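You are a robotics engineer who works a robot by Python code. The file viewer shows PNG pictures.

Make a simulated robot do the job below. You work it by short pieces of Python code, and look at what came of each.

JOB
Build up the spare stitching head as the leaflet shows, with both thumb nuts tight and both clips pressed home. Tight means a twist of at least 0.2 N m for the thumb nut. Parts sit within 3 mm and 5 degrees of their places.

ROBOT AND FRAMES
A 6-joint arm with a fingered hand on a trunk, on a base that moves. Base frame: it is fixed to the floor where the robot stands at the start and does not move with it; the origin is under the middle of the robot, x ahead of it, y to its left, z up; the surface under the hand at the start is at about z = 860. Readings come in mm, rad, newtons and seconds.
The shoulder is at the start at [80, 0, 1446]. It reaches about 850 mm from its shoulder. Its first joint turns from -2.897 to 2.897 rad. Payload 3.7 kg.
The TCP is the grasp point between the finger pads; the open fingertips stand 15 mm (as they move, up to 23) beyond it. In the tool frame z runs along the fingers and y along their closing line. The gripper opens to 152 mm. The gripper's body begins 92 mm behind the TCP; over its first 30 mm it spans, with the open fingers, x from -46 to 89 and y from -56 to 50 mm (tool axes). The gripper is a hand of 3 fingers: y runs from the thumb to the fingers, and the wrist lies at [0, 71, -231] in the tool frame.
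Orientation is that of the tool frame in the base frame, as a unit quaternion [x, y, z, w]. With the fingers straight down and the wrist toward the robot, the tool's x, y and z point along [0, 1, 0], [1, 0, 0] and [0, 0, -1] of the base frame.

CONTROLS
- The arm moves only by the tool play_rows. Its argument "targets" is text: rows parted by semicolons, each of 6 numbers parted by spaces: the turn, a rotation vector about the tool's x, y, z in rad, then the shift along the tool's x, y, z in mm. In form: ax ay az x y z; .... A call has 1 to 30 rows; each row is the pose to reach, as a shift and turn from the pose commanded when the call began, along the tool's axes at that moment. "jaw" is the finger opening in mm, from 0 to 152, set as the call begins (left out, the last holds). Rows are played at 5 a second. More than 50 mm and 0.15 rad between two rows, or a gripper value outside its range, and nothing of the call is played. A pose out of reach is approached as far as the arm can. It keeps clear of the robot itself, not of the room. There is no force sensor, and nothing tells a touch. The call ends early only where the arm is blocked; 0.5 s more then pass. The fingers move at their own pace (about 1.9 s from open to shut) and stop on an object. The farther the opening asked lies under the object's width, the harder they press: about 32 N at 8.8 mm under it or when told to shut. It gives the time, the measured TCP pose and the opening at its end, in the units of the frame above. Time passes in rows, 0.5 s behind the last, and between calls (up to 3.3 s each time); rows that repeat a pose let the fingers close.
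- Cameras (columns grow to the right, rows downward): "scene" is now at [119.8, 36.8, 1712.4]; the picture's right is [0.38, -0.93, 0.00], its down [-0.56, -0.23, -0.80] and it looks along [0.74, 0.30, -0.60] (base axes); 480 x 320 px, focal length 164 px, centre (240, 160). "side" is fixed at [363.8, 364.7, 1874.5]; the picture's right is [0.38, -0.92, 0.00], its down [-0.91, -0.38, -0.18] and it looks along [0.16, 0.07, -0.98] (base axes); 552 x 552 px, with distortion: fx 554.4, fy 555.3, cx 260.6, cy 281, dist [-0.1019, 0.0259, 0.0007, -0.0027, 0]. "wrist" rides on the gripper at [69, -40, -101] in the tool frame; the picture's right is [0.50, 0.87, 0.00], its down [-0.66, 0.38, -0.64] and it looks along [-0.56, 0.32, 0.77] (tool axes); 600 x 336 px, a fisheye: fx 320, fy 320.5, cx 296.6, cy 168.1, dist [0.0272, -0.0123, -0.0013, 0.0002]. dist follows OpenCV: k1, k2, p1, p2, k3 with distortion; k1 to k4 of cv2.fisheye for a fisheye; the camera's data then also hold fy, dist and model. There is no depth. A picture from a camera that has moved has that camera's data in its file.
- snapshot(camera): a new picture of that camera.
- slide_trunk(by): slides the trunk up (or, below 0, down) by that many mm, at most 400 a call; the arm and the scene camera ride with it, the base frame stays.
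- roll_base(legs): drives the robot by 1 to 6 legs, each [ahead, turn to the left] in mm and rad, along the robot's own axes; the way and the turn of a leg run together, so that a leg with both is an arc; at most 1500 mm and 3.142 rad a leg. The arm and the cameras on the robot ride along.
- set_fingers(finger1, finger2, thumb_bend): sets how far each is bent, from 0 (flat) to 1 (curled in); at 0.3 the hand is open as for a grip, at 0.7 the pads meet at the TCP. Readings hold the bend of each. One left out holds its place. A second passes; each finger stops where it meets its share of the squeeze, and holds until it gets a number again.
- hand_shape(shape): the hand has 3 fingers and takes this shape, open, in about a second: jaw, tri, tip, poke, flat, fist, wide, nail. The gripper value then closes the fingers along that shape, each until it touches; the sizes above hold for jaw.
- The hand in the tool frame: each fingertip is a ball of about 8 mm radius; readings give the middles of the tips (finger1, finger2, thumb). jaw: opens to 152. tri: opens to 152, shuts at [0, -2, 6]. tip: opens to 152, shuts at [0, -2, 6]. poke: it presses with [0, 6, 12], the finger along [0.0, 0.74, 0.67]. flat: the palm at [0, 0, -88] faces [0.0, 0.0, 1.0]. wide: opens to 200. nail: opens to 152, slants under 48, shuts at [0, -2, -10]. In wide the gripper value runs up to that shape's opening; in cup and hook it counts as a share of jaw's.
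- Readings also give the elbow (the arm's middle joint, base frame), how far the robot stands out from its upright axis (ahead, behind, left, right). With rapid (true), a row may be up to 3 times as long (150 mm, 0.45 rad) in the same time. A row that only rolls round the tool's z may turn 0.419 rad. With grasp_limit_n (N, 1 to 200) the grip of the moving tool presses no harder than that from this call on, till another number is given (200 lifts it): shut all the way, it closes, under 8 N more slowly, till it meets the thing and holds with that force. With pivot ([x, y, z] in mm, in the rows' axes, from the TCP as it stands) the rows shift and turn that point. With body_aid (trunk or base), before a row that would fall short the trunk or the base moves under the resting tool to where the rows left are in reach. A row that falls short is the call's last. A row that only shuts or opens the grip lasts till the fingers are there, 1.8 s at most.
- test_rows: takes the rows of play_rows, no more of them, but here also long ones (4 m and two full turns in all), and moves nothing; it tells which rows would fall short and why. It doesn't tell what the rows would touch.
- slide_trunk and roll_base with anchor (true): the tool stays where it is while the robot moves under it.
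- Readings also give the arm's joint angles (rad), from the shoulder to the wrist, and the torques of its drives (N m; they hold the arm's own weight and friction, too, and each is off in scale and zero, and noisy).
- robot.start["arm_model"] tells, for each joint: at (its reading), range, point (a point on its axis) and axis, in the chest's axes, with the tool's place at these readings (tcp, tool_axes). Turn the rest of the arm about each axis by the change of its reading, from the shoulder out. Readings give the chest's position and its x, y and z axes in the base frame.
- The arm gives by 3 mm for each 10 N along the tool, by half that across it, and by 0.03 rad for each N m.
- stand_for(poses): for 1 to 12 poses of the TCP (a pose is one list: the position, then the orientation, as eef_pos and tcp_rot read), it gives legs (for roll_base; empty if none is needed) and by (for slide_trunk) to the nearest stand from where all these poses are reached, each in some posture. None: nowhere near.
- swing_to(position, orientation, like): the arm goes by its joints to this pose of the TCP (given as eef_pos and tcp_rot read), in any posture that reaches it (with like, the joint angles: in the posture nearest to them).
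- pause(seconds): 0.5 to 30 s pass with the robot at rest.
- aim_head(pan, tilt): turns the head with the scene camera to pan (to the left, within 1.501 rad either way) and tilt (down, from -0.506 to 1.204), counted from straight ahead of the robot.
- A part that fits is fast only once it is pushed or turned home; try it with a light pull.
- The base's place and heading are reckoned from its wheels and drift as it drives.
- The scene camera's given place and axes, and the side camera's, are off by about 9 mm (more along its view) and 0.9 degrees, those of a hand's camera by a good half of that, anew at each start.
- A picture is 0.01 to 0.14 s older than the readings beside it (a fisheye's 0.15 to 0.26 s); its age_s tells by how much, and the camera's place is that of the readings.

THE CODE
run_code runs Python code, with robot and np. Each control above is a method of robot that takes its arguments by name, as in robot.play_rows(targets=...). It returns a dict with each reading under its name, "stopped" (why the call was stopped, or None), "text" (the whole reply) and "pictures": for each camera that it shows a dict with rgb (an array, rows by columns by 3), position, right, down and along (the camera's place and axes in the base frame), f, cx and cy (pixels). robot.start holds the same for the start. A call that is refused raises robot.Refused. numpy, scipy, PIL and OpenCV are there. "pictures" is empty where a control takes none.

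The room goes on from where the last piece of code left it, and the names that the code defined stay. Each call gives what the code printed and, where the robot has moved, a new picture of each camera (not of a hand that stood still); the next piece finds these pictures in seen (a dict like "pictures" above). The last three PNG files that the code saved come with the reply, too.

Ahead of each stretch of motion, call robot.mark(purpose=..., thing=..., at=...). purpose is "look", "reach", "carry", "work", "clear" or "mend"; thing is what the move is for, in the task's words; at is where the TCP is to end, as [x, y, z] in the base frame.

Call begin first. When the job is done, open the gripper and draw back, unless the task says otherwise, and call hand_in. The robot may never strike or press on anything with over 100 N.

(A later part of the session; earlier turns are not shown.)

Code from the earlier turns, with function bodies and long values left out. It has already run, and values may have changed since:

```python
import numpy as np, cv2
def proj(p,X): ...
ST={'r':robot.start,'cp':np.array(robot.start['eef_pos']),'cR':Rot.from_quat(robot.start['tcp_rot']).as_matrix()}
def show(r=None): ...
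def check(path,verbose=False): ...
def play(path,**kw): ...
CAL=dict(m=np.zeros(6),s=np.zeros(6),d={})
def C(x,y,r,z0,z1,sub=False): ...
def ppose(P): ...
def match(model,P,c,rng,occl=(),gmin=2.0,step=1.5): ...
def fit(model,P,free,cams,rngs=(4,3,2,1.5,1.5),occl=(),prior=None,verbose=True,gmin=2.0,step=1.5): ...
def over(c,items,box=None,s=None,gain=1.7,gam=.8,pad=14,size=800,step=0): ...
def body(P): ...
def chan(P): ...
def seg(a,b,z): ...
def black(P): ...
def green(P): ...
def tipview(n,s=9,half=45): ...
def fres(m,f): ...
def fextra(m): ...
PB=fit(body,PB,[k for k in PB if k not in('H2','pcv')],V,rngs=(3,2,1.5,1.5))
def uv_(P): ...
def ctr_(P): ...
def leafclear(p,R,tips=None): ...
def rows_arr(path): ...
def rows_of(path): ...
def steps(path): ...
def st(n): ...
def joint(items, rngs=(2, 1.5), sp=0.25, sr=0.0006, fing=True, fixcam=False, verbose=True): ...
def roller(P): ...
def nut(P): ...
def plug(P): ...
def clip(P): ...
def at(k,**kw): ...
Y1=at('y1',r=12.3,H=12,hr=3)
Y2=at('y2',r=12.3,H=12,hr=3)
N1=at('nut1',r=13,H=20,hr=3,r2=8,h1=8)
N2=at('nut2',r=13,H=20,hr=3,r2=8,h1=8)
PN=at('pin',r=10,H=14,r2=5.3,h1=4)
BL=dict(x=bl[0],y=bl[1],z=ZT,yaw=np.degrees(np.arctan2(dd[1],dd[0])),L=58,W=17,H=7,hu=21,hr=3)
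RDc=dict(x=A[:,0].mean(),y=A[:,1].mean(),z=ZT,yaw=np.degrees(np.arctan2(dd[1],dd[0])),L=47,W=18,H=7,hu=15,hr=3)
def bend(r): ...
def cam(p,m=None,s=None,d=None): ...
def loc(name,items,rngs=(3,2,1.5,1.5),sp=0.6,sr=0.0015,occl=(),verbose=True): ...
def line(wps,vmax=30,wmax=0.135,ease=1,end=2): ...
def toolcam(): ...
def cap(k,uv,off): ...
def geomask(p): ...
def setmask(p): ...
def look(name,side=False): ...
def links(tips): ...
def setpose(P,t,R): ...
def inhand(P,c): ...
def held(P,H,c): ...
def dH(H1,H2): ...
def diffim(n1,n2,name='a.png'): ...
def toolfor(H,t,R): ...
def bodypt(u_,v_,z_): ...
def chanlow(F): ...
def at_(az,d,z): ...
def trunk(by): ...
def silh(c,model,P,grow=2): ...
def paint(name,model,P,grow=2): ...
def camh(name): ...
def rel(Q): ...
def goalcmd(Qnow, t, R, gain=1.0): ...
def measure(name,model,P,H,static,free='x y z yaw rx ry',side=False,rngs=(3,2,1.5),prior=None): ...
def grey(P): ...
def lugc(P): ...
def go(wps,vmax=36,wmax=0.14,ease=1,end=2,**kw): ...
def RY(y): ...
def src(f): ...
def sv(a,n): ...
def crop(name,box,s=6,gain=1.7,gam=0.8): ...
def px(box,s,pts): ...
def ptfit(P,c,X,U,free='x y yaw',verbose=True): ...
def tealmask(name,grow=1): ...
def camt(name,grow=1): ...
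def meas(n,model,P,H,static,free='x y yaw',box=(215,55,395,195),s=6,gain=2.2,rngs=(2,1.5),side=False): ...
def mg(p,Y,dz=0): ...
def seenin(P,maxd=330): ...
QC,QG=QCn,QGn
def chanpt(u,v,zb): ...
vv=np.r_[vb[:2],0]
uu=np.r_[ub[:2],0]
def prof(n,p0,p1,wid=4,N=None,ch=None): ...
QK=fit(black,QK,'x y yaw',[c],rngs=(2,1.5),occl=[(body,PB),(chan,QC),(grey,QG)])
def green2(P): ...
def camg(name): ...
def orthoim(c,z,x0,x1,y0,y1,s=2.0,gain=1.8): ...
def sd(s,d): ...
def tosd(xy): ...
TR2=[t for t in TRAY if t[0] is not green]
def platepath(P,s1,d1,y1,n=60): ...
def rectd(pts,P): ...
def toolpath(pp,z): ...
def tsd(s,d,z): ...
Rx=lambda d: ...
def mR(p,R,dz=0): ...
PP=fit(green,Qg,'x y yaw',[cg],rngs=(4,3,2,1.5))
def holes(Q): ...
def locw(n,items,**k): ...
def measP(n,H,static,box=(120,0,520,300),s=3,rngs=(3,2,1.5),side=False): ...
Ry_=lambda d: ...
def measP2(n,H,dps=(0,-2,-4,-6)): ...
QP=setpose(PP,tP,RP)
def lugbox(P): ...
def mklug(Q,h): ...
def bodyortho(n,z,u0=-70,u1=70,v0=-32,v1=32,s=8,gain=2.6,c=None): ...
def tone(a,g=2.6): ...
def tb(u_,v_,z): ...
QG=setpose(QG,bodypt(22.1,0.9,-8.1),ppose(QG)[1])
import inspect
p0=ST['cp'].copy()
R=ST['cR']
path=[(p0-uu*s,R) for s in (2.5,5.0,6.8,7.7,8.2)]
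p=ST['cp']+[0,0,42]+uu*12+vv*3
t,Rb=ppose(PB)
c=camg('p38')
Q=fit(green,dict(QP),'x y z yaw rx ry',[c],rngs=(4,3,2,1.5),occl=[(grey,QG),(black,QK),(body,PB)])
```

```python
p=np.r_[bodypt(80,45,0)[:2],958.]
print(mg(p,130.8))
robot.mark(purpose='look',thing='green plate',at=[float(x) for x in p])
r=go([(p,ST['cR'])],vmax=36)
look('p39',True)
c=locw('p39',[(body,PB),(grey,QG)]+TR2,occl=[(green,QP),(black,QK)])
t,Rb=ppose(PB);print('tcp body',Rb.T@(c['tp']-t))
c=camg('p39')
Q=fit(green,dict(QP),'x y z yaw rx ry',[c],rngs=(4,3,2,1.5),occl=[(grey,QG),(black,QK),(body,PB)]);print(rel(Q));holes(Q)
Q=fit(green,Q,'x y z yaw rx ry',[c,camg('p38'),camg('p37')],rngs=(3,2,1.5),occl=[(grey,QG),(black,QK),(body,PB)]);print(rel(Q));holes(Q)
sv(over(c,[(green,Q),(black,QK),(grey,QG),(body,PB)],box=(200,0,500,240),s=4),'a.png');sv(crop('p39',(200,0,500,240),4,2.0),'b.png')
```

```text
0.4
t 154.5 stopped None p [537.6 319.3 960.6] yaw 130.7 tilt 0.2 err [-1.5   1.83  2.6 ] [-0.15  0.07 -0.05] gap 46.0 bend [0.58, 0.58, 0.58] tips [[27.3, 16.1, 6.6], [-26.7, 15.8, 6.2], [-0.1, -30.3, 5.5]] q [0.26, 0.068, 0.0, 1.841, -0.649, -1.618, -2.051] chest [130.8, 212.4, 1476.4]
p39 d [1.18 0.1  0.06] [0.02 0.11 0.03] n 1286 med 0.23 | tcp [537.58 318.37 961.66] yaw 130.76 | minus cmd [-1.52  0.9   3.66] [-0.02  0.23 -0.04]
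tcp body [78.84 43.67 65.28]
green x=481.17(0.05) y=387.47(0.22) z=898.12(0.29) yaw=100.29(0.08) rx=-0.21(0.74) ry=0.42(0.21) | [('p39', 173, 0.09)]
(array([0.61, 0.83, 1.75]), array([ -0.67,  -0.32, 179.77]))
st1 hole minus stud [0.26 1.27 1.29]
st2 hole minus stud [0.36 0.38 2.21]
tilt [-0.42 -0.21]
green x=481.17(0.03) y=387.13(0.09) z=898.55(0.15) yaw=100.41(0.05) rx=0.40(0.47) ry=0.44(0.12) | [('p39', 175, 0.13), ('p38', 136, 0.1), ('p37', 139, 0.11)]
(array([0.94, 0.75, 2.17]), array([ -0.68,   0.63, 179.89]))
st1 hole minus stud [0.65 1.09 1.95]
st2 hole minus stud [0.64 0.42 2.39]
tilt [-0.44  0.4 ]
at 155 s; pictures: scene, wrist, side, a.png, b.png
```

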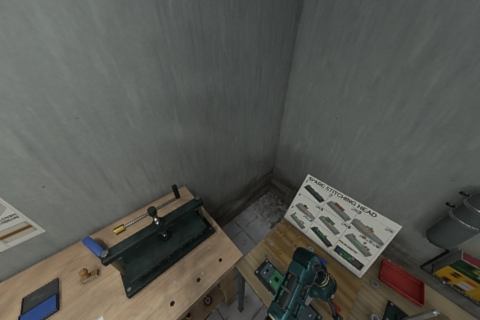

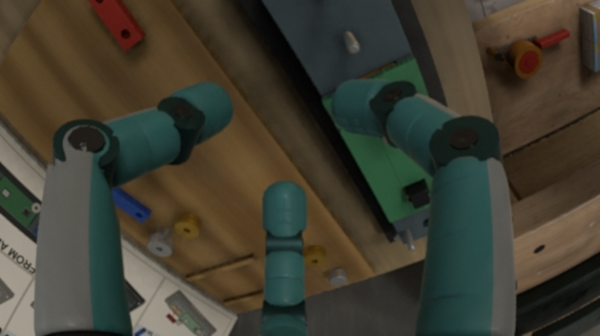

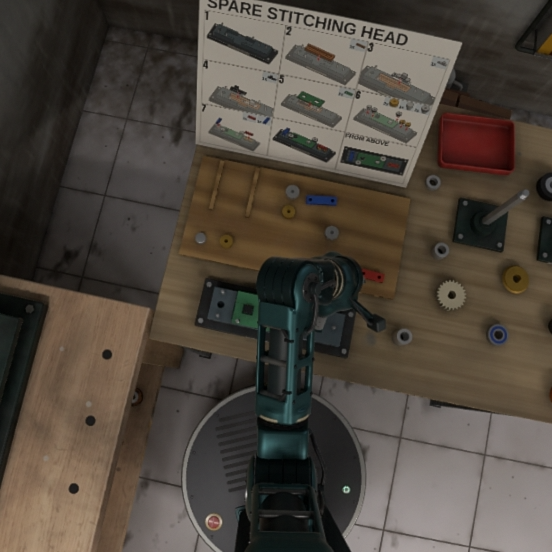

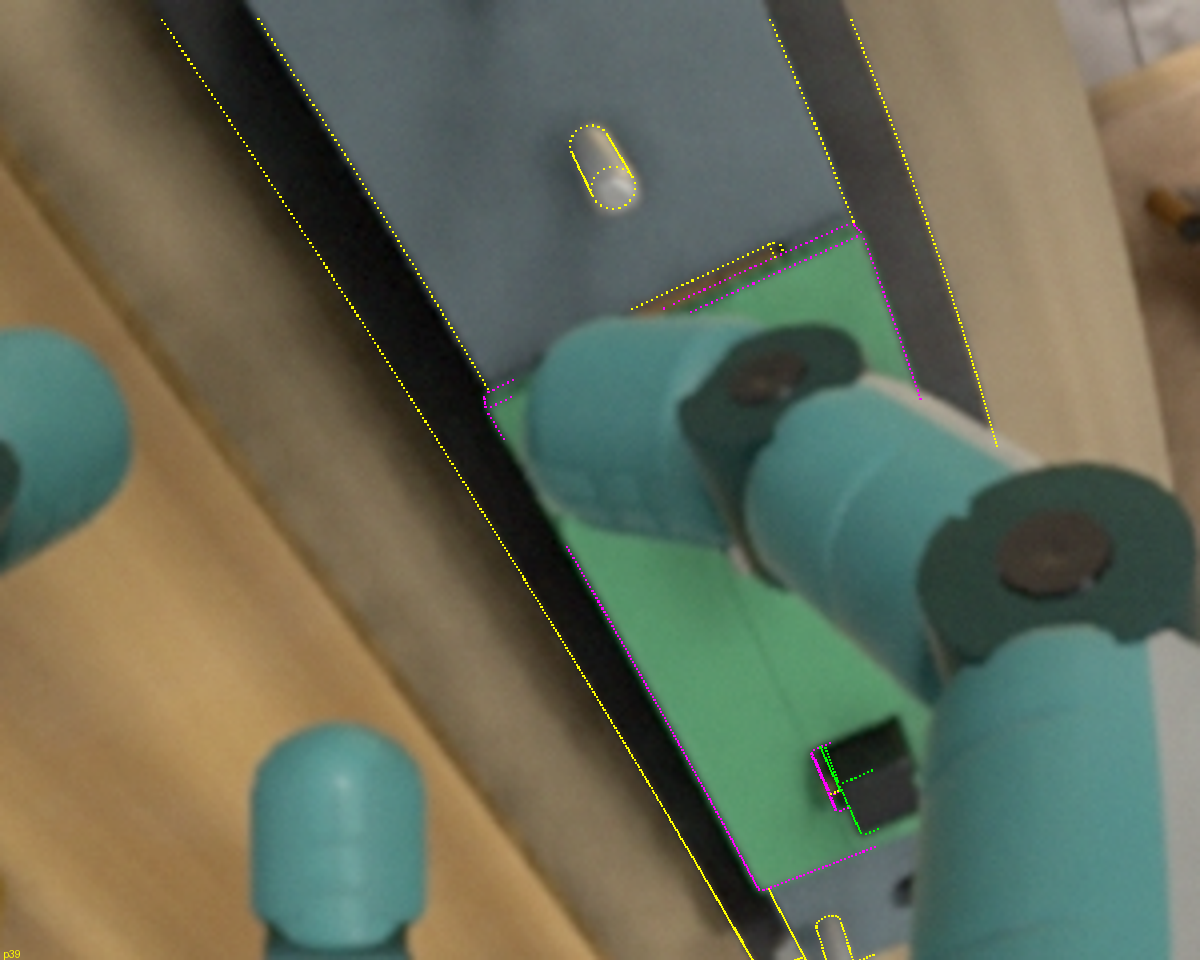

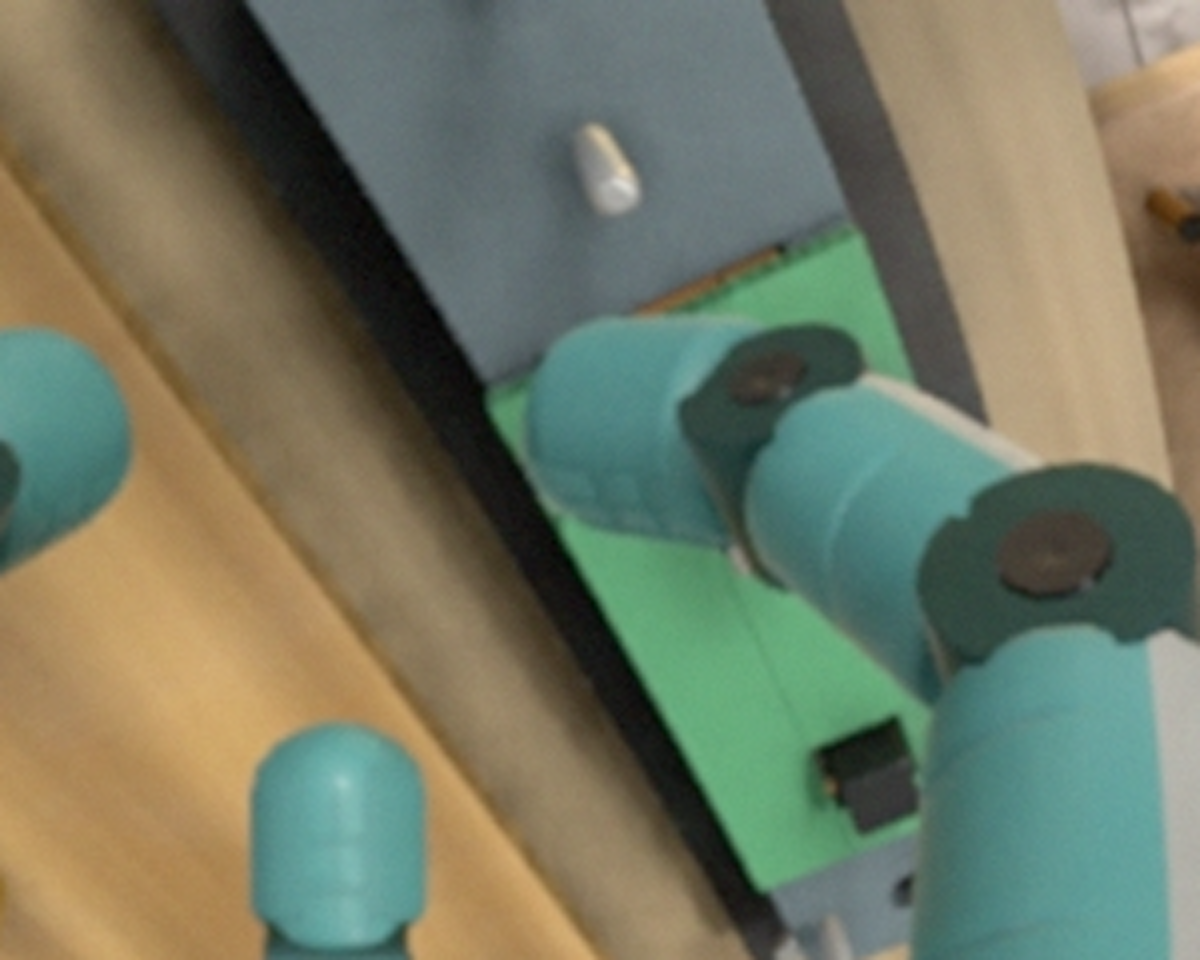

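```python
print(QC);print(PP)
sv(crop('p39',(340,35,430,95),13,2.6),'a.png')
c=camg('p39')
sv(over(c,[(green,Q),(body,PB),(chan,QC)],box=(340,35,430,95),s=13),'b.png')
Qk=fit(black,dict(QK),'x y z',[camg('p39'),camg('p37')],rngs=(3,2,1.5),occl=[(green,Q),(body,PB)]);print(rel(Qk))
print([k for k in CAL['d'].keys()])
import os;print(sorted(os.listdir('.'))[:200])
```

```text
{'x': 480.33716772014816, 'y': 388.0289240059679, 'z': 883.4760785204462, 'yaw': -79.54287823851959, 'L': 124.11023657734049, 'W': 35.07089218780904, 'H': 12.215051479543677, 'gw': 16.824862928594733, 'tf': 4.798808654285143, 'te': 7.769870243275545, 'hu': 29.936975510618062, 'hr': 3.6761081590938685, 'rx': 0.0, 'ry': 0.0}
{'x': 751.4067828509642, 'y': 215.5364881779371, 'z': 868.9782323423427, 'yaw': 96.30197809228736, 'L': 122.07273937249414, 'W': 57.9872650368717, 'H': 4.513404637177244, 'a0': 28.13799640370163, 'a1': 46.68720295274564, 'b0': -41.28752022665143, 'b1': -20.442236461524853, 'ww': 17.186175936382092, 'hu': 50.86561796336998, 'hu2': 50.359349543282285, 'hv': 23.632123328508335, 'hr': 3.408726522400755, 'rx': 0.0, 'ry': 0.0}
black x=475.81(0.60) y=415.23(3.83) z=888.61(3.31) | [('p39', 41, 0.21)]
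(array([-27.66,   0.62,  -7.76]), array([  -0.  ,   -0.  , -179.15]))
['chan1', 'over1', 'tray1', 'chan2', 'chan3', 'chan4', 'chan5', 'chan6', 'chan7', 'chan8', 'chan9', 'chan10', 'chan11', 'chan12', 'chan13', 'chan14', 'chan15', 'chan16', 'ins1', 'turn1', 'ins2', 'ins3', 'ins4', 'g1', 'g2', 'g4', 'g5', 'g6', 'g7', 'g8', 'k1', 'k2', 'k3', 'k4', 'k5', 'k6', 'k7', 'k8', 'k9', 'k10', 'k11', 'p1', 'p2', 'p3', 'p4', 'p5', 'p7', 'p8', 'p9', 'p10', 'p11', 'p12', 'p13', 'p14', 'p15', 'p16', 'p17', 'p18', 'p19', 'p20', 'p21', 'p22', 'p23', 'p25', 'p26', 'p27', 'p28', 'p29', 'p30', 'p31', 'p32', 'p33', 'p34', 'p35', 'p36', 'p37', 'p38', 'p39']
['.link', '.mark', '.new', '.shown', 'a.png', 'b.png', 'c.png', 'fitlib.py', 'fitlib2.py', 'now.json', 'pics', 'printed.txt', 'shots.pkl']
at 155 s; pictures: a.png, b.png
```

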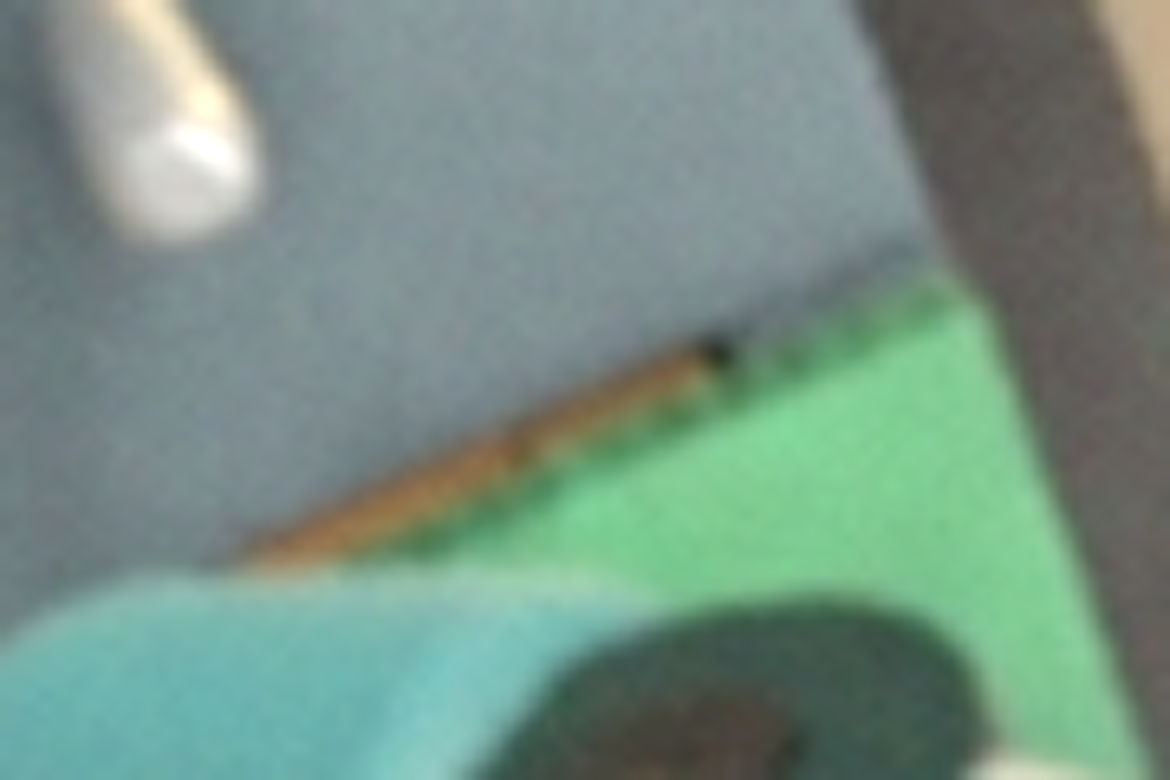

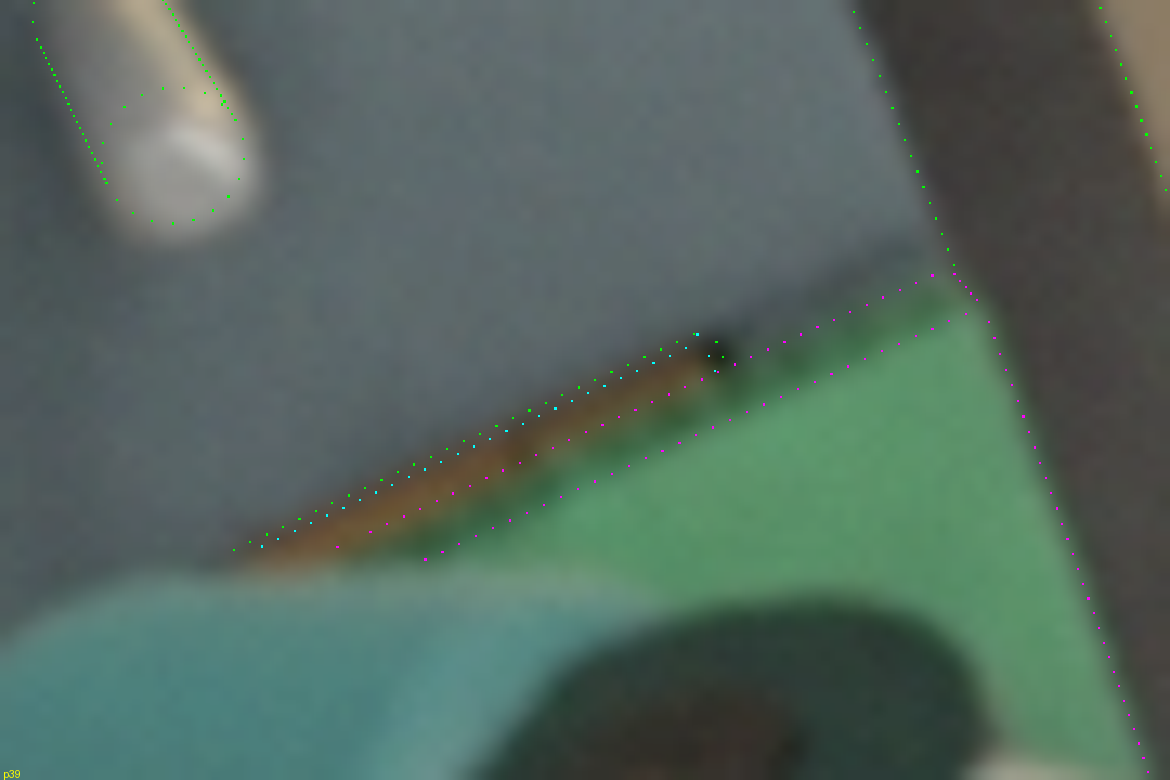

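```python
off=np.array([-1.5,0.9,0.])
p1=tb(55.5,34,935.);p2=tb(55.5,34,910.7)
robot.mark(purpose='work',thing='green plate',at=[float(x) for x in p2])
path=line([(p1,ST['cR']),(tb(55.5,34,918.),ST['cR'])],vmax=20,end=1)+[(tb(55.5,34,z),ST['cR']) for z in (915.,912.6,911.2,910.7)]
print(check(path),len(path))
r=play(path);show()
look('p40',True)
c=locw('p40',[(body,PB),(grey,QG)]+TR2,occl=[(green,Q),(black,QK)])
t,Rb=ppose(PB);print('tcp body',Rb.T@(c['tp']-t))
c=camg('p40')
Q40=fit(green,dict(Q),'x y z yaw rx ry',[c],rngs=(4,3,2,1.5),occl=[(grey,QG),(black,QK),(body,PB)]);print(rel(Q40));holes(Q40)
sv(over(c,[(green,Q),(black,QK),(grey,QG),(body,PB)],box=(200,0,500,240),s=4),'a.png');sv(crop('p40',(200,0,500,240),4,2.0),'b.png')
```

```text
0.39680167533515887 8
t 156.5 stopped None p [521.7 338.7 917.6] yaw 130.6 tilt 0.5 err [-3.61  0.05  6.9 ] [-0.16  0.43 -0.2 ] gap 47.0 bend [0.59, 0.58, 0.58] tips [[27.4, 14.9, 5.2], [-26.7, 15.8, 6.2], [-0.1, -30.3, 5.5]] q [0.182, 0.044, 0.0, 1.698, -0.668, -1.539, -1.892] chest [129.1, 212.9, 1476.0]
p40 d [-0.65  0.5  -0.71] [-0.02 -0.03 -0.01] n 1165 med 0.30 | tcp [522.84 338.45 917.  ] yaw 130.69 | minus cmd [-2.47 -0.2   6.3 ] [-0.23  0.46 -0.11]
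tcp body [56.41 32.84 20.62]
green x=481.08(0.04) y=387.79(0.14) z=897.58(0.17) yaw=100.23(0.06) rx=-0.37(0.33) ry=0.21(0.11) | [('p40', 225, 0.1)]
(array([0.27, 0.79, 1.2 ]), array([ -0.34,  -0.58, 179.71]))
st1 hole minus stud [-0.1   1.29  0.86]
st2 hole minus stud [0.05 0.29 1.54]
tilt [-0.21 -0.37]
at 157 s; pictures: scene, wrist, side, a.png, b.png
```

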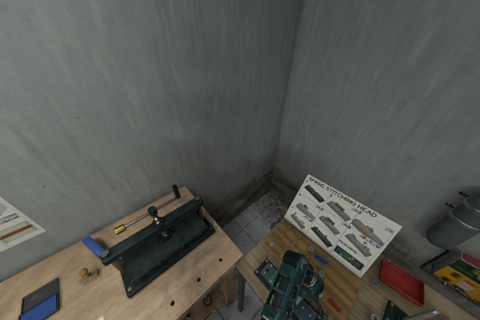

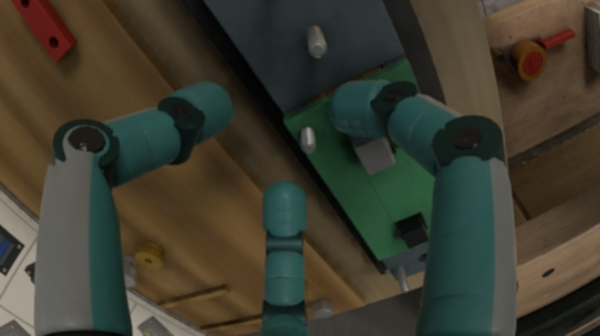

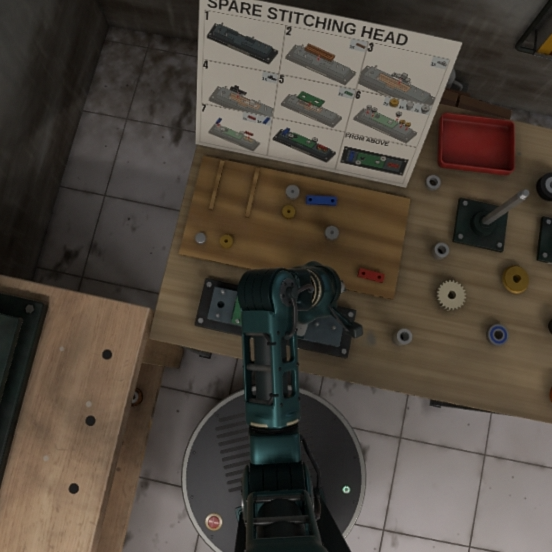

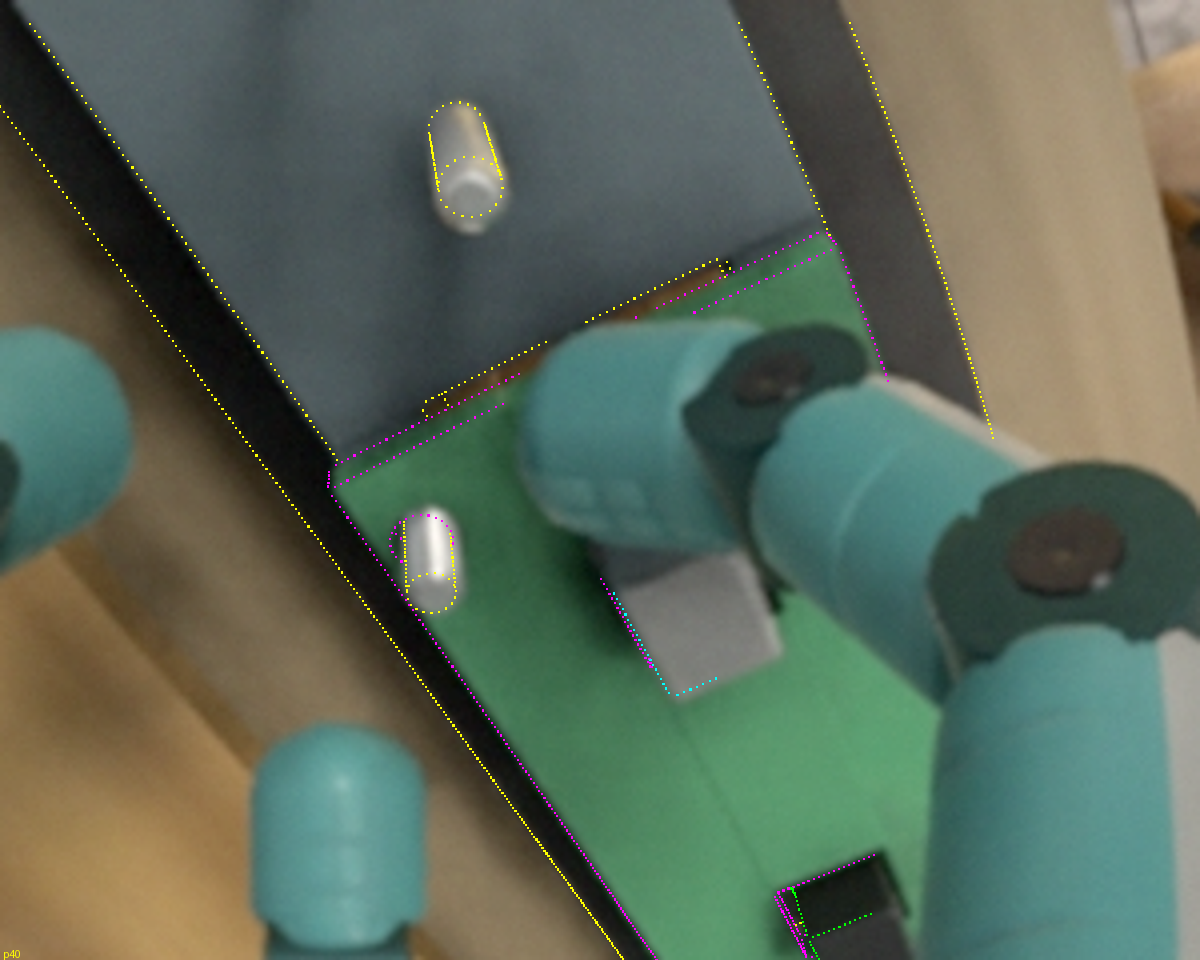

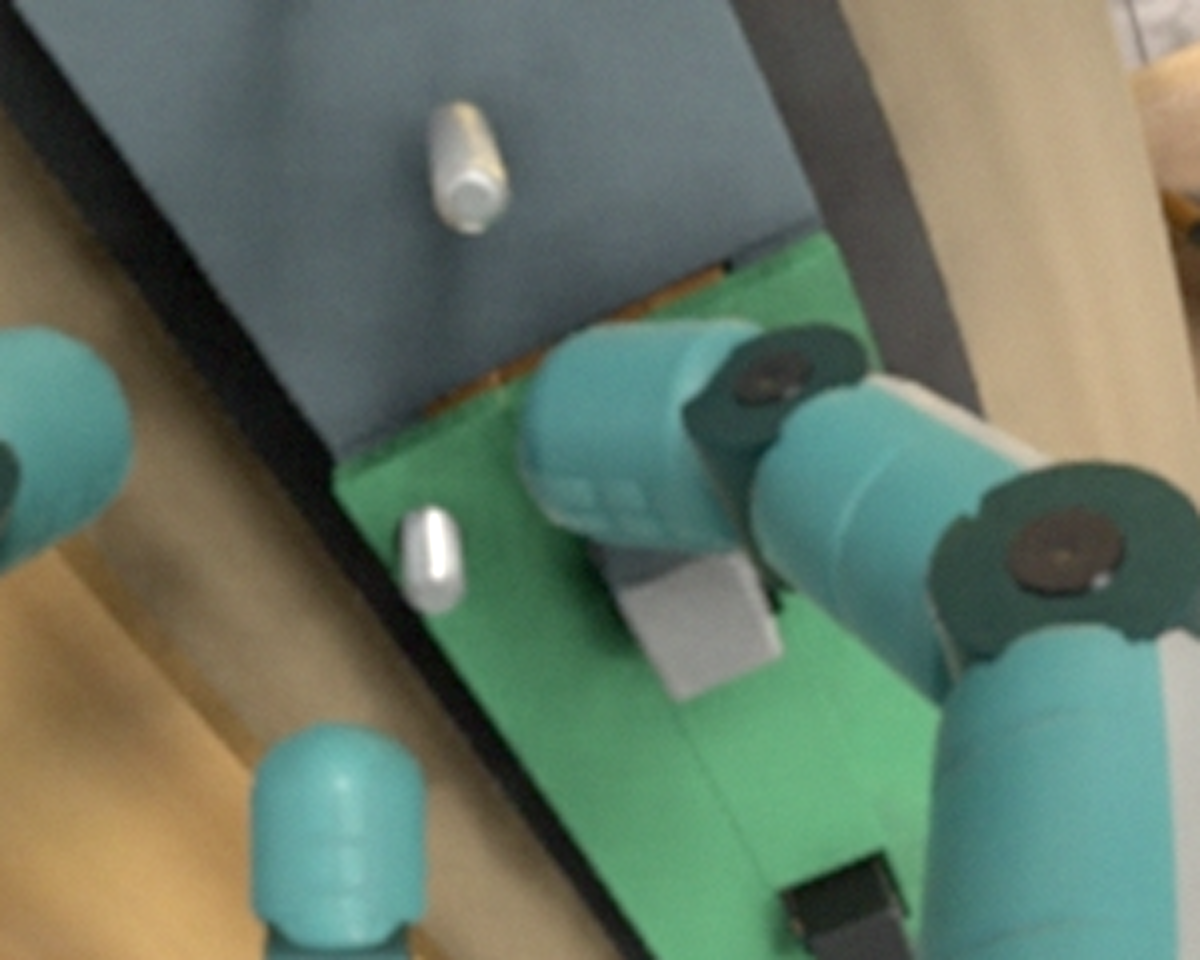

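```python
QP2=dict(Q40);QP2['z']=PB['z']+0.6;QP2['rx']=QP2['ry']=0.
sv(crop('p40',(295,15,340,68),16,1.8),'a.png');sv(crop('p40',(288,115,330,163),16,1.8),'b.png')
```

```text
at 157 s; pictures: a.png, b.png
```

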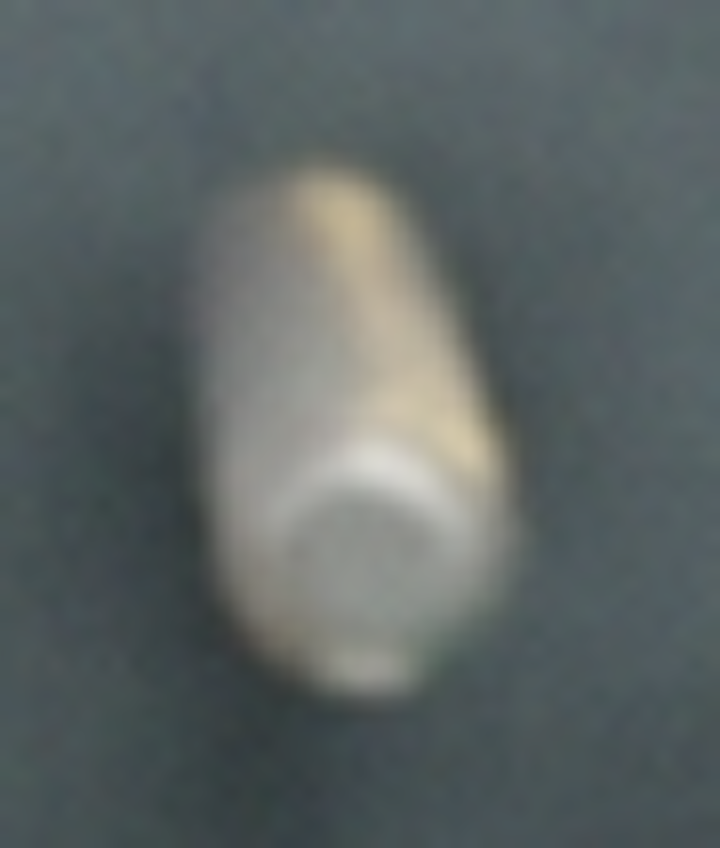

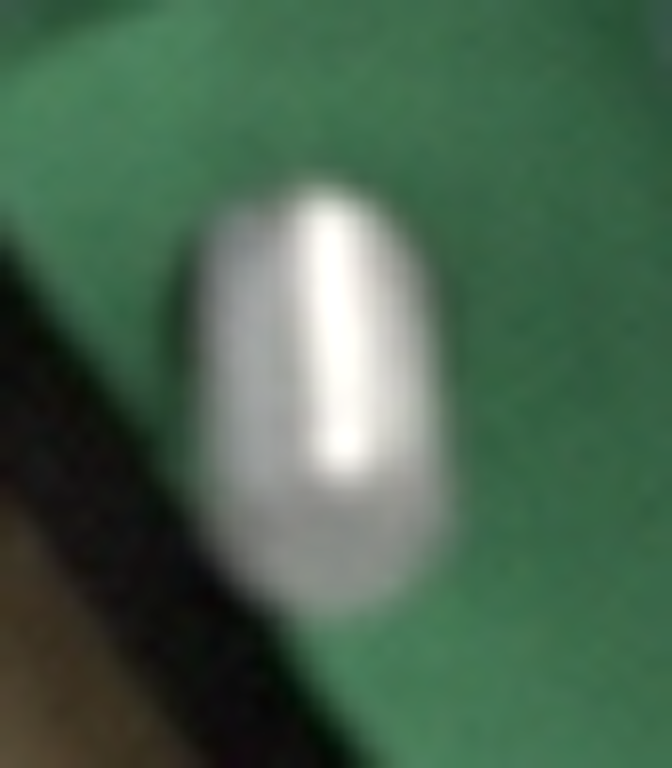

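```python
pts={'Y1':(ctr_(Y1)[:2],885,[120,130,140]),'Y2':(ctr_(Y2)[:2],885,[130,145,160,175]),'N1':(ctr_(N1)[:2],892,[100,130,160]),'N2':(ctr_(N2)[:2],892,[90,110,130,160]),'PN':(ctr_(PN)[:2],885,[130,145,160,175,190]),
'r2':(bodypt(117.6,0,0)[:2],913,[90,100,110,130]),'r1':(bodypt(87.5,0,0)[:2],917,[150,160,170]),'hole':(bodypt(-87,0,0)[:2],915,[110,130,160,190,205]),
'st1':(bodypt(-50.6,-23.9,0)[:2],925,[90,100,110,130,180,190,200,210]),'st2':(bodypt(50.7,23.9,0)[:2],925,[80,90,100,130,170,180,190,200])}
for k,(xy,z,Ys) in pts.items():
    print(k,np.round(xy,1))
    for dz in (0,-40,-80,-120):
        print('   dz',dz,[(Y,mg(np.r_[xy,z],Y,dz),mg(np.r_[xy,z+60],Y,dz)) for Y in Ys])
```

```text
Y1 [676.9 427. ]
   dz 0 [(120, -9, 0.55), (130, -9, 0.62), (140, 0.53, 0.7)]
   dz -40 [(120, 0.59, 0.41), (130, 0.69, 0.49), (140, 0.77, 0.57)]
   dz -80 [(120, 0.47, 0.29), (130, 0.55, 0.37), (140, 0.63, 0.45)]
   dz -120 [(120, 0.35, 0.19), (130, 0.43, 0.27), (140, 0.51, 0.35)]
Y2 [579.  512.8]
   dz 0 [(130, 0.57, 0.36), (145, 0.69, 0.5), (160, 0.83, 0.63), (175, 0.81, 0.68)]
   dz -40 [(130, 0.43, 0.25), (145, 0.56, 0.38), (160, 0.69, 0.51), (175, 0.72, 0.61)]
   dz -80 [(130, 0.3, 0.14), (145, 0.44, 0.27), (160, 0.57, 0.4), (175, 0.64, 0.51)]
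   dz -120 [(130, 0.19, 0.05), (145, 0.33, 0.17), (160, 0.45, 0.29), (175, 0.57, 0.39)]
N1 [713.1 434.2]
   dz 0 [(100, -9, -9), (130, -9, 0.46), (160, -9, 0.77)]
   dz -40 [(100, -9, -9), (130, -9, 0.59), (160, 0.74, 0.68)]
   dz -80 [(100, -9, 0.32), (130, 0.64, 0.47), (160, 0.72, 0.61)]
   dz -120 [(100, -9, 0.17), (130, 0.53, 0.36), (160, 0.65, 0.55)]
N2 [667.3 337.4]
   dz 0 [(90, -9, 0.27), (110, 0.64, 0.42), (130, 0.79, 0.59), (160, 0.61, 0.5)]
   dz -40 [(90, 0.35, 0.14), (110, 0.48, 0.3), (130, 0.66, 0.48), (160, 0.53, 0.44)]
   dz -80 [(90, 0.2, 0.03), (110, 0.36, 0.2), (130, 0.53, 0.37), (160, 0.47, 0.39)]
   dz -120 [(90, 0.09, -0.06), (110, 0.25, 0.1), (130, 0.42, 0.26), (160, 0.42, 0.34)]
PN [565.7 559.3]
   dz 0 [(130, 0.48, 0.36), (145, 0.7, 0.48), (160, 0.82, 0.61), (175, 0.94, 0.74), (190, 0.62, 0.5)]
   dz -40 [(130, 0.43, 0.24), (145, 0.55, 0.36), (160, 0.68, 0.5), (175, 0.81, 0.62), (190, 0.54, 0.44)]
   dz -80 [(130, 0.3, 0.13), (145, 0.42, 0.26), (160, 0.55, 0.38), (175, 0.68, 0.5), (190, 0.47, 0.39)]
   dz -120 [(130, 0.18, 0.04), (145, 0.31, 0.16), (160, 0.44, 0.28), (175, 0.56, 0.39), (190, 0.42, 0.34)]
r2 [501.7 272.3]
   dz 0 [(90, 0.15, -0.02), (100, 0.25, 0.08), (110, 0.36, 0.18), (130, 0.58, 0.39)]
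   dz -40 [(90, 0.03, -0.13), (100, 0.14, -0.03), (110, 0.24, 0.07), (130, 0.46, 0.26)]
   dz -80 [(90, -0.07, -0.22), (100, 0.03, -0.13), (110, 0.13, -0.04), (130, 0.33, 0.13)]
   dz -120 [(90, -0.18, -0.31), (100, -0.08, -0.23), (110, 0.01, -0.15), (130, 0.2, 0.0)]
r1 [496.2 301.9]
   dz 0 [(150, 0.67, 0.47), (160, 0.53, 0.43), (170, 0.31, 0.24)]
   dz -40 [(150, 0.54, 0.36), (160, 0.46, 0.33), (170, 0.26, 0.2)]
   dz -80 [(150, 0.41, 0.23), (160, 0.39, 0.23), (170, 0.22, 0.15)]
   dz -120 [(150, 0.3, 0.08), (160, 0.28, 0.13), (170, 0.18, 0.11)]
hole [464.4 473.5]
   dz 0 [(110, 0.03, -0.14), (130, 0.22, 0.05), (160, 0.53, 0.35), (190, 0.52, 0.43), (205, 0.19, 0.14)]
   dz -40 [(110, -0.08, -0.24), (130, 0.1, -0.05), (160, 0.41, 0.23), (190, 0.46, 0.37), (205, 0.15, 0.11)]
   dz -80 [(110, -0.19, -0.33), (130, -0.0, -0.15), (160, 0.29, 0.11), (190, 0.4, 0.31), (205, 0.12, 0.08)]
   dz -120 [(110, -0.29, -0.41), (130, -0.1, -0.24), (160, 0.17, -0.0), (190, 0.34, 0.17), (205, 0.09, 0.05)]
st1 [447.5 433.3]
   dz 0 [(90, -0.17, -0.35), (100, -0.09, -0.26), (110, -0.0, -0.17), (130, 0.19, 0.03), (180, 0.64, 0.45), (190, 0.44, 0.35), (200, 0.21, 0.16), (210, -0.03, -0.05)]
   dz -40 [(90, -0.29, -0.45), (100, -0.21, -0.36), (110, -0.12, -0.27), (130, 0.08, -0.08), (180, 0.51, 0.33), (190, 0.38, 0.3), (200, 0.18, 0.13), (210, -0.04, -0.06)]
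   dz -80 [(90, -0.4, -0.54), (100, -0.31, -0.45), (110, -0.22, -0.36), (130, -0.03, -0.18), (180, 0.39, 0.22), (190, 0.33, 0.21), (200, 0.14, 0.09), (210, -0.05, -0.07)]
   dz -120 [(90, -0.5, -0.61), (100, -0.41, -0.52), (110, -0.32, -0.44), (130, -0.13, -0.27), (180, 0.28, 0.07), (190, 0.26, 0.11), (200, 0.11, 0.05), (210, -0.06, -0.08)]
st2 [513.  342.4]
   dz 0 [(80, -0.07, -0.24), (90, 0.02, -0.15), (100, 0.11, -0.05), (130, 0.42, 0.25), (170, 0.43, 0.35), (180, 0.21, 0.16), (190, -0.03, -0.04), (200, -0.01, -0.03)]
   dz -40 [(80, -0.19, -0.34), (90, -0.09, -0.25), (100, 0.0, -0.15), (130, 0.31, 0.13), (170, 0.38, 0.3), (180, 0.17, 0.12), (190, -0.04, -0.06), (200, -0.02, -0.04)]
   dz -80 [(80, -0.29, -0.43), (90, -0.2, -0.34), (100, -0.1, -0.25), (130, 0.19, 0.02), (170, 0.32, 0.24), (180, 0.14, 0.09), (190, -0.05, -0.07), (200, -0.03, -0.05)]
   dz -120 [(80, -0.39, -0.5), (90, -0.29, -0.41), (100, -0.2, -0.33), (130, 0.07, -0.09), (170, 0.27, 0.13), (180, 0.11, 0.05), (190, -0.06, -0.08), (200, -0.05, -0.07)]
at 157 s; pictures: none, as the robot has not moved
```

```python
def pin(P): return [C(0,0,P['r'],P.get('z0',0),P['h']),C(0,0,P['rt'],P['h'],P['h']+P['hc'])]
def stud(P): return [C(0,0,P['r'],P['z0'],P['h'])]
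def vis(X,names):
    out=[]
    for n in names:
        try:
            c=camg(n)
        except Exception as e: continue
        U=proj(c,np.array([X,X+[0,0,20.]]))
        if not np.all(np.isfinite(U)):continue
        if (U[:,0].min()>15 and U[:,0].max()<585 and U[:,1].min()>12 and U[:,1].max()<325):
            fm=c['fm'];ok=not any(fm[int(round(u[1])),int(round(u[0]))] for u in U)
            d=X-c['position']
            if ok and np.linalg.norm(d)<260: out.append((n,int(np.linalg.norm(d)),int(np.degrees(np.arctan2(np.hypot(*d[:2]),-d[2]))),int(np.degrees(np.arctan2(d[1],d[0])))))
    return out
names=list(CAL['d'].keys())
for k,(u_,v_) in dict(r1=(87.5,0),r2=(117.6,0),la=(-87.06,21),lb=(-87.06,-21),st1=(-50.6,-23.9),st2=(50.7,23.9)).items():
    print(k,vis(bodypt(u_,v_,0),names))
```

```text
r1 [('over1', 220, 19, 88), ('g4', 153, 28, -7), ('g5', 147, 29, -6), ('g6', 140, 30, -7), ('g7', 137, 31, -7), ('g8', 156, 28, -6), ('p25', 161, 26, -9), ('p26', 155, 29, -7), ('p27', 153, 27, -7), ('p28', 150, 28, -7), ('p29', 146, 29, -7), ('p30', 140, 30, -6), ('p31', 161, 22, 1), ('p32', 161, 22, 1), ('p39', 176, 18, 101), ('p40', 127, 15, 84)]
r2 [('g4', 160, 32, -26), ('g5', 154, 34, -25), ('g6', 148, 35, -27), ('g7', 145, 36, -26), ('g8', 163, 32, -25), ('p25', 168, 30, -28), ('p26', 162, 33, -26), ('p27', 160, 32, -27), ('p28', 157, 33, -27), ('p29', 153, 33, -27), ('p30', 148, 34, -26), ('p31', 166, 26, -22), ('p32', 166, 26, -22)]
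la [('chan2', 232, 63, 174), ('chan8', 232, 62, 173), ('chan10', 199, 62, 170), ('chan11', 191, 61, 168), ('chan14', 229, 62, 172), ('chan15', 228, 62, 172), ('chan16', 228, 62, 172), ('ins1', 218, 47, 84), ('ins2', 202, 51, 84), ('ins3', 199, 52, 84), ('ins4', 199, 52, 84), ('g2', 243, 66, -177), ('k3', 186, 42, 87), ('k4', 178, 44, 87), ('k5', 176, 45, 87), ('k6', 177, 45, 88), ('k7', 179, 45, 87), ('k8', 176, 45, 87), ('k9', 172, 47, 88), ('k10', 174, 47, 88), ('k11', 193, 41, 87), ('p33', 203, 51, 79), ('p34', 193, 48, 85), ('p35', 193, 48, 85), ('p36', 193, 48, 85), ('p37', 186, 46, 85), ('p38', 221, 40, 87), ('p40', 243, 59, 92)]
lb [('tray1', 254, 45, 129), ('ins1', 213, 46, 99), ('ins2', 198, 50, 99), ('ins3', 194, 51, 99), ('k3', 184, 42, 106), ('k4', 176, 44, 106), ('k5', 175, 45, 107), ('k6', 175, 44, 107), ('k7', 177, 44, 107), ('k8', 174, 45, 107), ('k9', 171, 46, 107), ('k10', 172, 46, 107), ('k11', 191, 41, 106), ('p33', 195, 50, 94)]
st1 [('ins2', 171, 42, 101), ('ins3', 167, 43, 100)]
st2 [('over1', 237, 29, 80), ('chan3', 229, 64, -147), ('chan4', 229, 65, -147), ('chan5', 235, 65, -143), ('chan6', 230, 65, -145), ('chan7', 225, 66, -147), ('chan8', 233, 62, -148), ('chan10', 202, 63, -144), ('chan11', 193, 62, -143), ('chan12', 222, 65, -147), ('chan13', 224, 65, -148), ('chan15', 229, 62, -148), ('chan16', 229, 62, -148), ('ins1', 155, 19, 29), ('ins2', 135, 21, 28), ('ins3', 130, 22, 28), ('ins4', 131, 22, 26), ('p25', 171, 32, 17), ('p26', 166, 35, 18), ('p27', 164, 34, 19), ('p28', 161, 35, 19), ('p29', 158, 36, 19), ('p30', 152, 37, 20), ('p31', 174, 31, 27), ('p32', 174, 31, 27), ('p33', 139, 26, 21), ('p40', 145, 32, 74)]
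at 157 s; pictures: none, as the robot has not moved
```

```python
def mk(u_,v_,**k):
    X=bodypt(u_,v_,0);return dict(x=X[0],y=X[1],z=X[2],yaw=0,**k)
tB,RBm=ppose(PB)
def buv(P): return np.round(RBm.T@(ctr_(P)-tB),2)
sets=dict(r1=((87.5,0),['g4','g6','g7','p27','p30','p31','p39','p40']),r2=((117.6,0),['g4','g6','g7','p27','p30','p31']),
 la=((-87.06,21),['ins3','k4','k9','k11','p36','p37','chan11','chan10']),lb=((-87.06,-21),['ins3','k4','k9','k11','p33']))
PINS={}
for k,(uv,ns) in sets.items():
    P=mk(*uv,r=2.9,h=19.3,rt=1.8,hc=1.5)
    P=fit(pin,P,'x y r h',[camg(n) for n in ns],rngs=(2,1.5,1.2));PINS[k]=P;print(k,buv(P))
for k,(uv,ns,z0) in dict(st2=((50.7,23.9),['ins1','ins2','ins3','ins4','chan11'],0),st1=((-50.6,-23.9),['ins2','ins3'],0)).items():
    P=mk(*uv,r=2.9,h=16.5,z0=z0)
    P=fit(stud,P,'x y r h',[camg(n) for n in ns],rngs=(2,1.5,1.2));PINS[k]=P;print(k,buv(P))
P=fit(stud,dict(PINS['st2'],z0=4.5),'x y r h',[camg(n) for n in ['p33','p40','ins3']],rngs=(2,1.5,1.2));print(buv(P))
from PIL import Image
ims=[]
for n,k in [('p40','r1'),('g7','r1'),('g7','r2'),('p37','la'),('k9','lb'),('ins3','st2'),('p40','st2'),('ins3','st1')]:
    c=camg(n);P=PINS[k];U=proj(c,np.array([ctr_(P)+[0,0,10]]))[0];b=(int(U[0])-18,int(U[1])-24,int(U[0])+18,int(U[1])+24)
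    ims.append(np.array(over(c,[(pin if k[0]!='s' else stud,P)],box=b,s=9))[:432,:324])
sv(np.vstack([np.hstack(ims[:4]),np.hstack(ims[4:])]),'a.png')
```

```text
pin x=496.17(0.05) y=302.21(0.03) r=2.93(0.03) h=20.22(0.14) | [('g4', 67, 0.17), ('g6', 71, 0.19), ('g7', 66, 0.41), ('p27', 68, 0.26), ('p30', 49, 0.51), ('p31', 71, 0.23), ('p39', 71, 0.18), ('p40', 72, 0.28)]
r1 [87.17  0.01  0.  ]
pin x=501.84(0.15) y=272.35(0.08) r=2.83(0.04) h=19.66(0.23) | [('g4', 59, 0.15), ('g6', 65, 0.16), ('g7', 63, 0.33), ('p27', 65, 0.15), ('p30', 65, 0.34), ('p31', 69, 0.17)]
r2 [117.56   0.12   0.  ]
pin x=485.29(0.05) y=477.20(0.08) r=3.01(0.04) h=19.02(0.10) | [('ins3', 63, 0.16), ('k4', 61, 0.25), ('k9', 61, 0.22), ('k11', 62, 0.11), ('p36', 64, 0.18), ('p37', 66, 0.18), ('chan11', 64, 0.28), ('chan10', 67, 0.28)]
la [-86.87  21.25   0.  ]
pin x=443.70(0.07) y=469.72(0.20) r=2.99(0.06) h=19.00(0.20) | [('ins3', 61, 0.15), ('k4', 66, 0.19), ('k9', 64, 0.31), ('k11', 71, 0.19), ('p33', 63, 0.29)]
lb [-87.11 -21.01   0.  ]
stud x=512.40(0.08) y=342.48(0.06) r=3.06(0.04) h=15.58(0.17) | [('ins1', 7, 0.84), ('ins2', 29, 0.16), ('ins3', 37, 0.18), ('ins4', 31, 0.54), ('chan11', 42, 0.33)]
st2 [50.54 23.32  0.  ]
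stud x=447.42(0.10) y=433.40(0.29) r=2.11(0.09) h=16.31(0.33) | [('ins2', 39, 0.33), ('ins3', 38, 0.24)]
st1 [-50.72 -23.98   0.  ]
stud x=512.73(0.09) y=342.73(0.08) r=3.02(0.05) h=15.14(0.27) | [('p33', 27, 0.25), ('p40', 35, 0.22), ('ins3', 33, 0.19)]
[50.35 23.68  0.  ]
at 157 s; pictures: a.png
```

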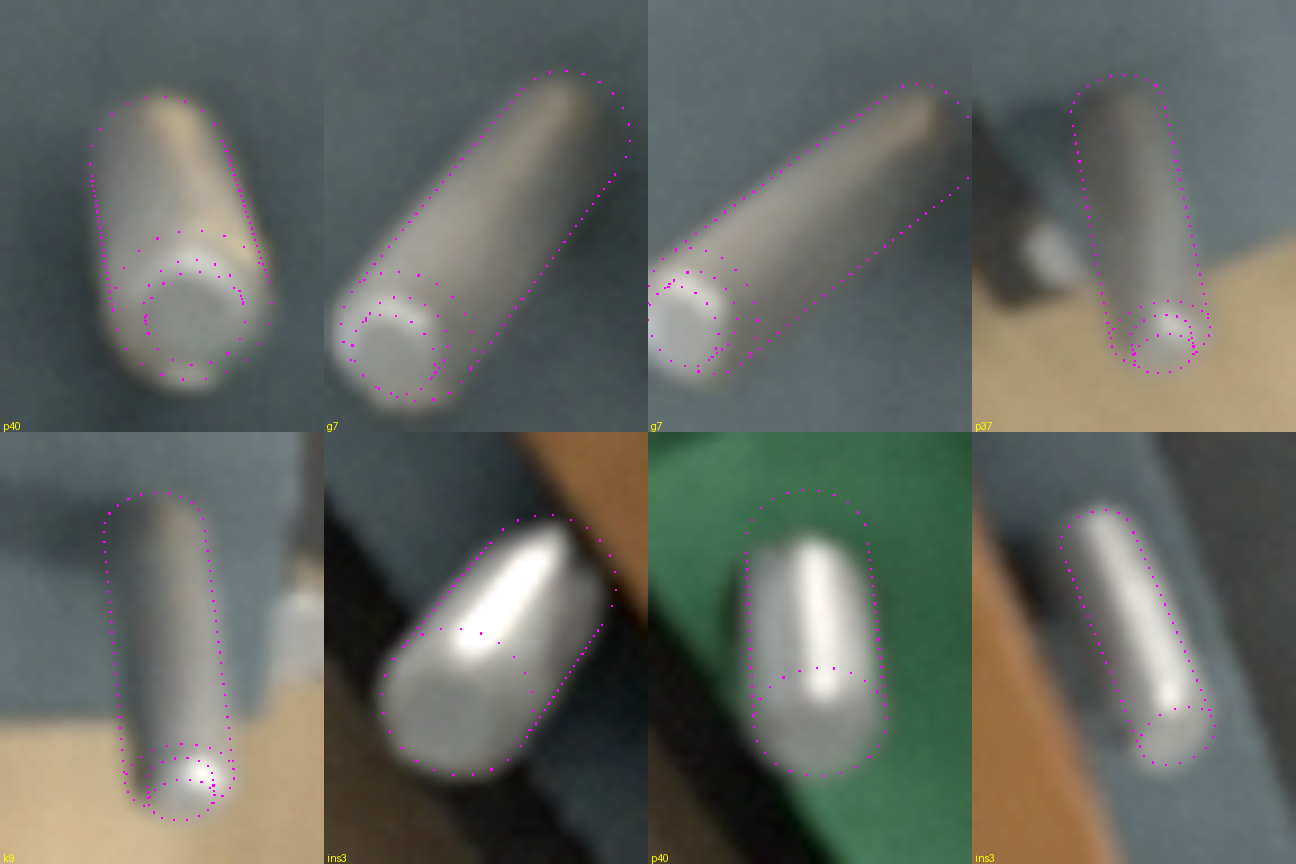

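```python
PB.update(rr=2.93,rh=20.5,r1u=87.2,r2u=117.5,pr=3.0,ph=19.6,pv=21.1,sr=2.9,sh=15.6,sv=23.55,s1u=-50.5,s2u=50.5)
QP2=dict(Q40);QP2['rx']=QP2['ry']=0.
BODY=[(body,PB),(green,QP2),(grey,QG),(black,QK)]
print([(m.__name__,round(P['x']),round(P['y'])) for m,P in TR2])
pY=np.r_[ctr_(Y1)[:2],958.]
robot.mark(purpose='reach',thing='yellow roller',at=[float(pY[0]),float(pY[1]),885.])
p0=ST['cp'].copy()
r=go([(p0+[0,0,18],ST['cR']),(p0+[8,4,38],ST['cR']),(p0+[30,16,48],RY(129)),(pY,RY(121))],vmax=40,jaw=30)
r=trunk(-40);show()
look('y1',True)
c=locw('y1',TR2+BODY)
sv(over(cam('y1'),TR2,box=(150,40,450,280),s=4),'a.png')
```

```text
[('roller', 677, 427), ('nut', 713, 434), ('nut', 667, 337), ('plug', 566, 559), ('clip', 724, 378), ('box', 675, 574), ('box', 687, 505), ('roller', 579, 513), ('clip', 625, 240)]
t 158.3 stopped None p [676.6 427.5 961.9] yaw 120.9 tilt 0.5 err [-0.35  0.53  3.9 ] [-0.34  0.38 -0.15] gap 30.6 bend [0.62, 0.62, 0.62] tips [[19.9, 10.8, 5.3], [-20.1, 12.0, 5.9], [0.1, -23.3, 6.4]] q [0.145, 0.668, 0.0, 0.89, -0.7, -1.527, -1.614] chest [131.5, 212.2, 1477.0]
t 159.3 stopped None p [676.6 426.4 922.8] yaw 120.7 tilt 0.3 err [-0.35 -0.57  4.8 ] [-0.33 -0.09 -0.26] gap 30.6 bend [0.62, 0.62, 0.62] tips [[19.9, 10.8, 5.3], [-20.1, 12.0, 5.9], [0.1, -23.3, 6.4]] q [0.147, 0.668, 0.0, 0.876, -0.702, -1.513, -1.606] chest [130.5, 213.3, 1439.6]
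y1 d [ 0.37  1.67 -0.11] [ 0.13 -0.04  0.01] n 779 med 0.24 | tcp [677.41 426.18 921.44] yaw 120.80 | minus cmd [ 0.47 -0.79  3.44] [-0.17  0.08 -0.2 ]
at 159 s; pictures: scene, wrist, side, a.png
```

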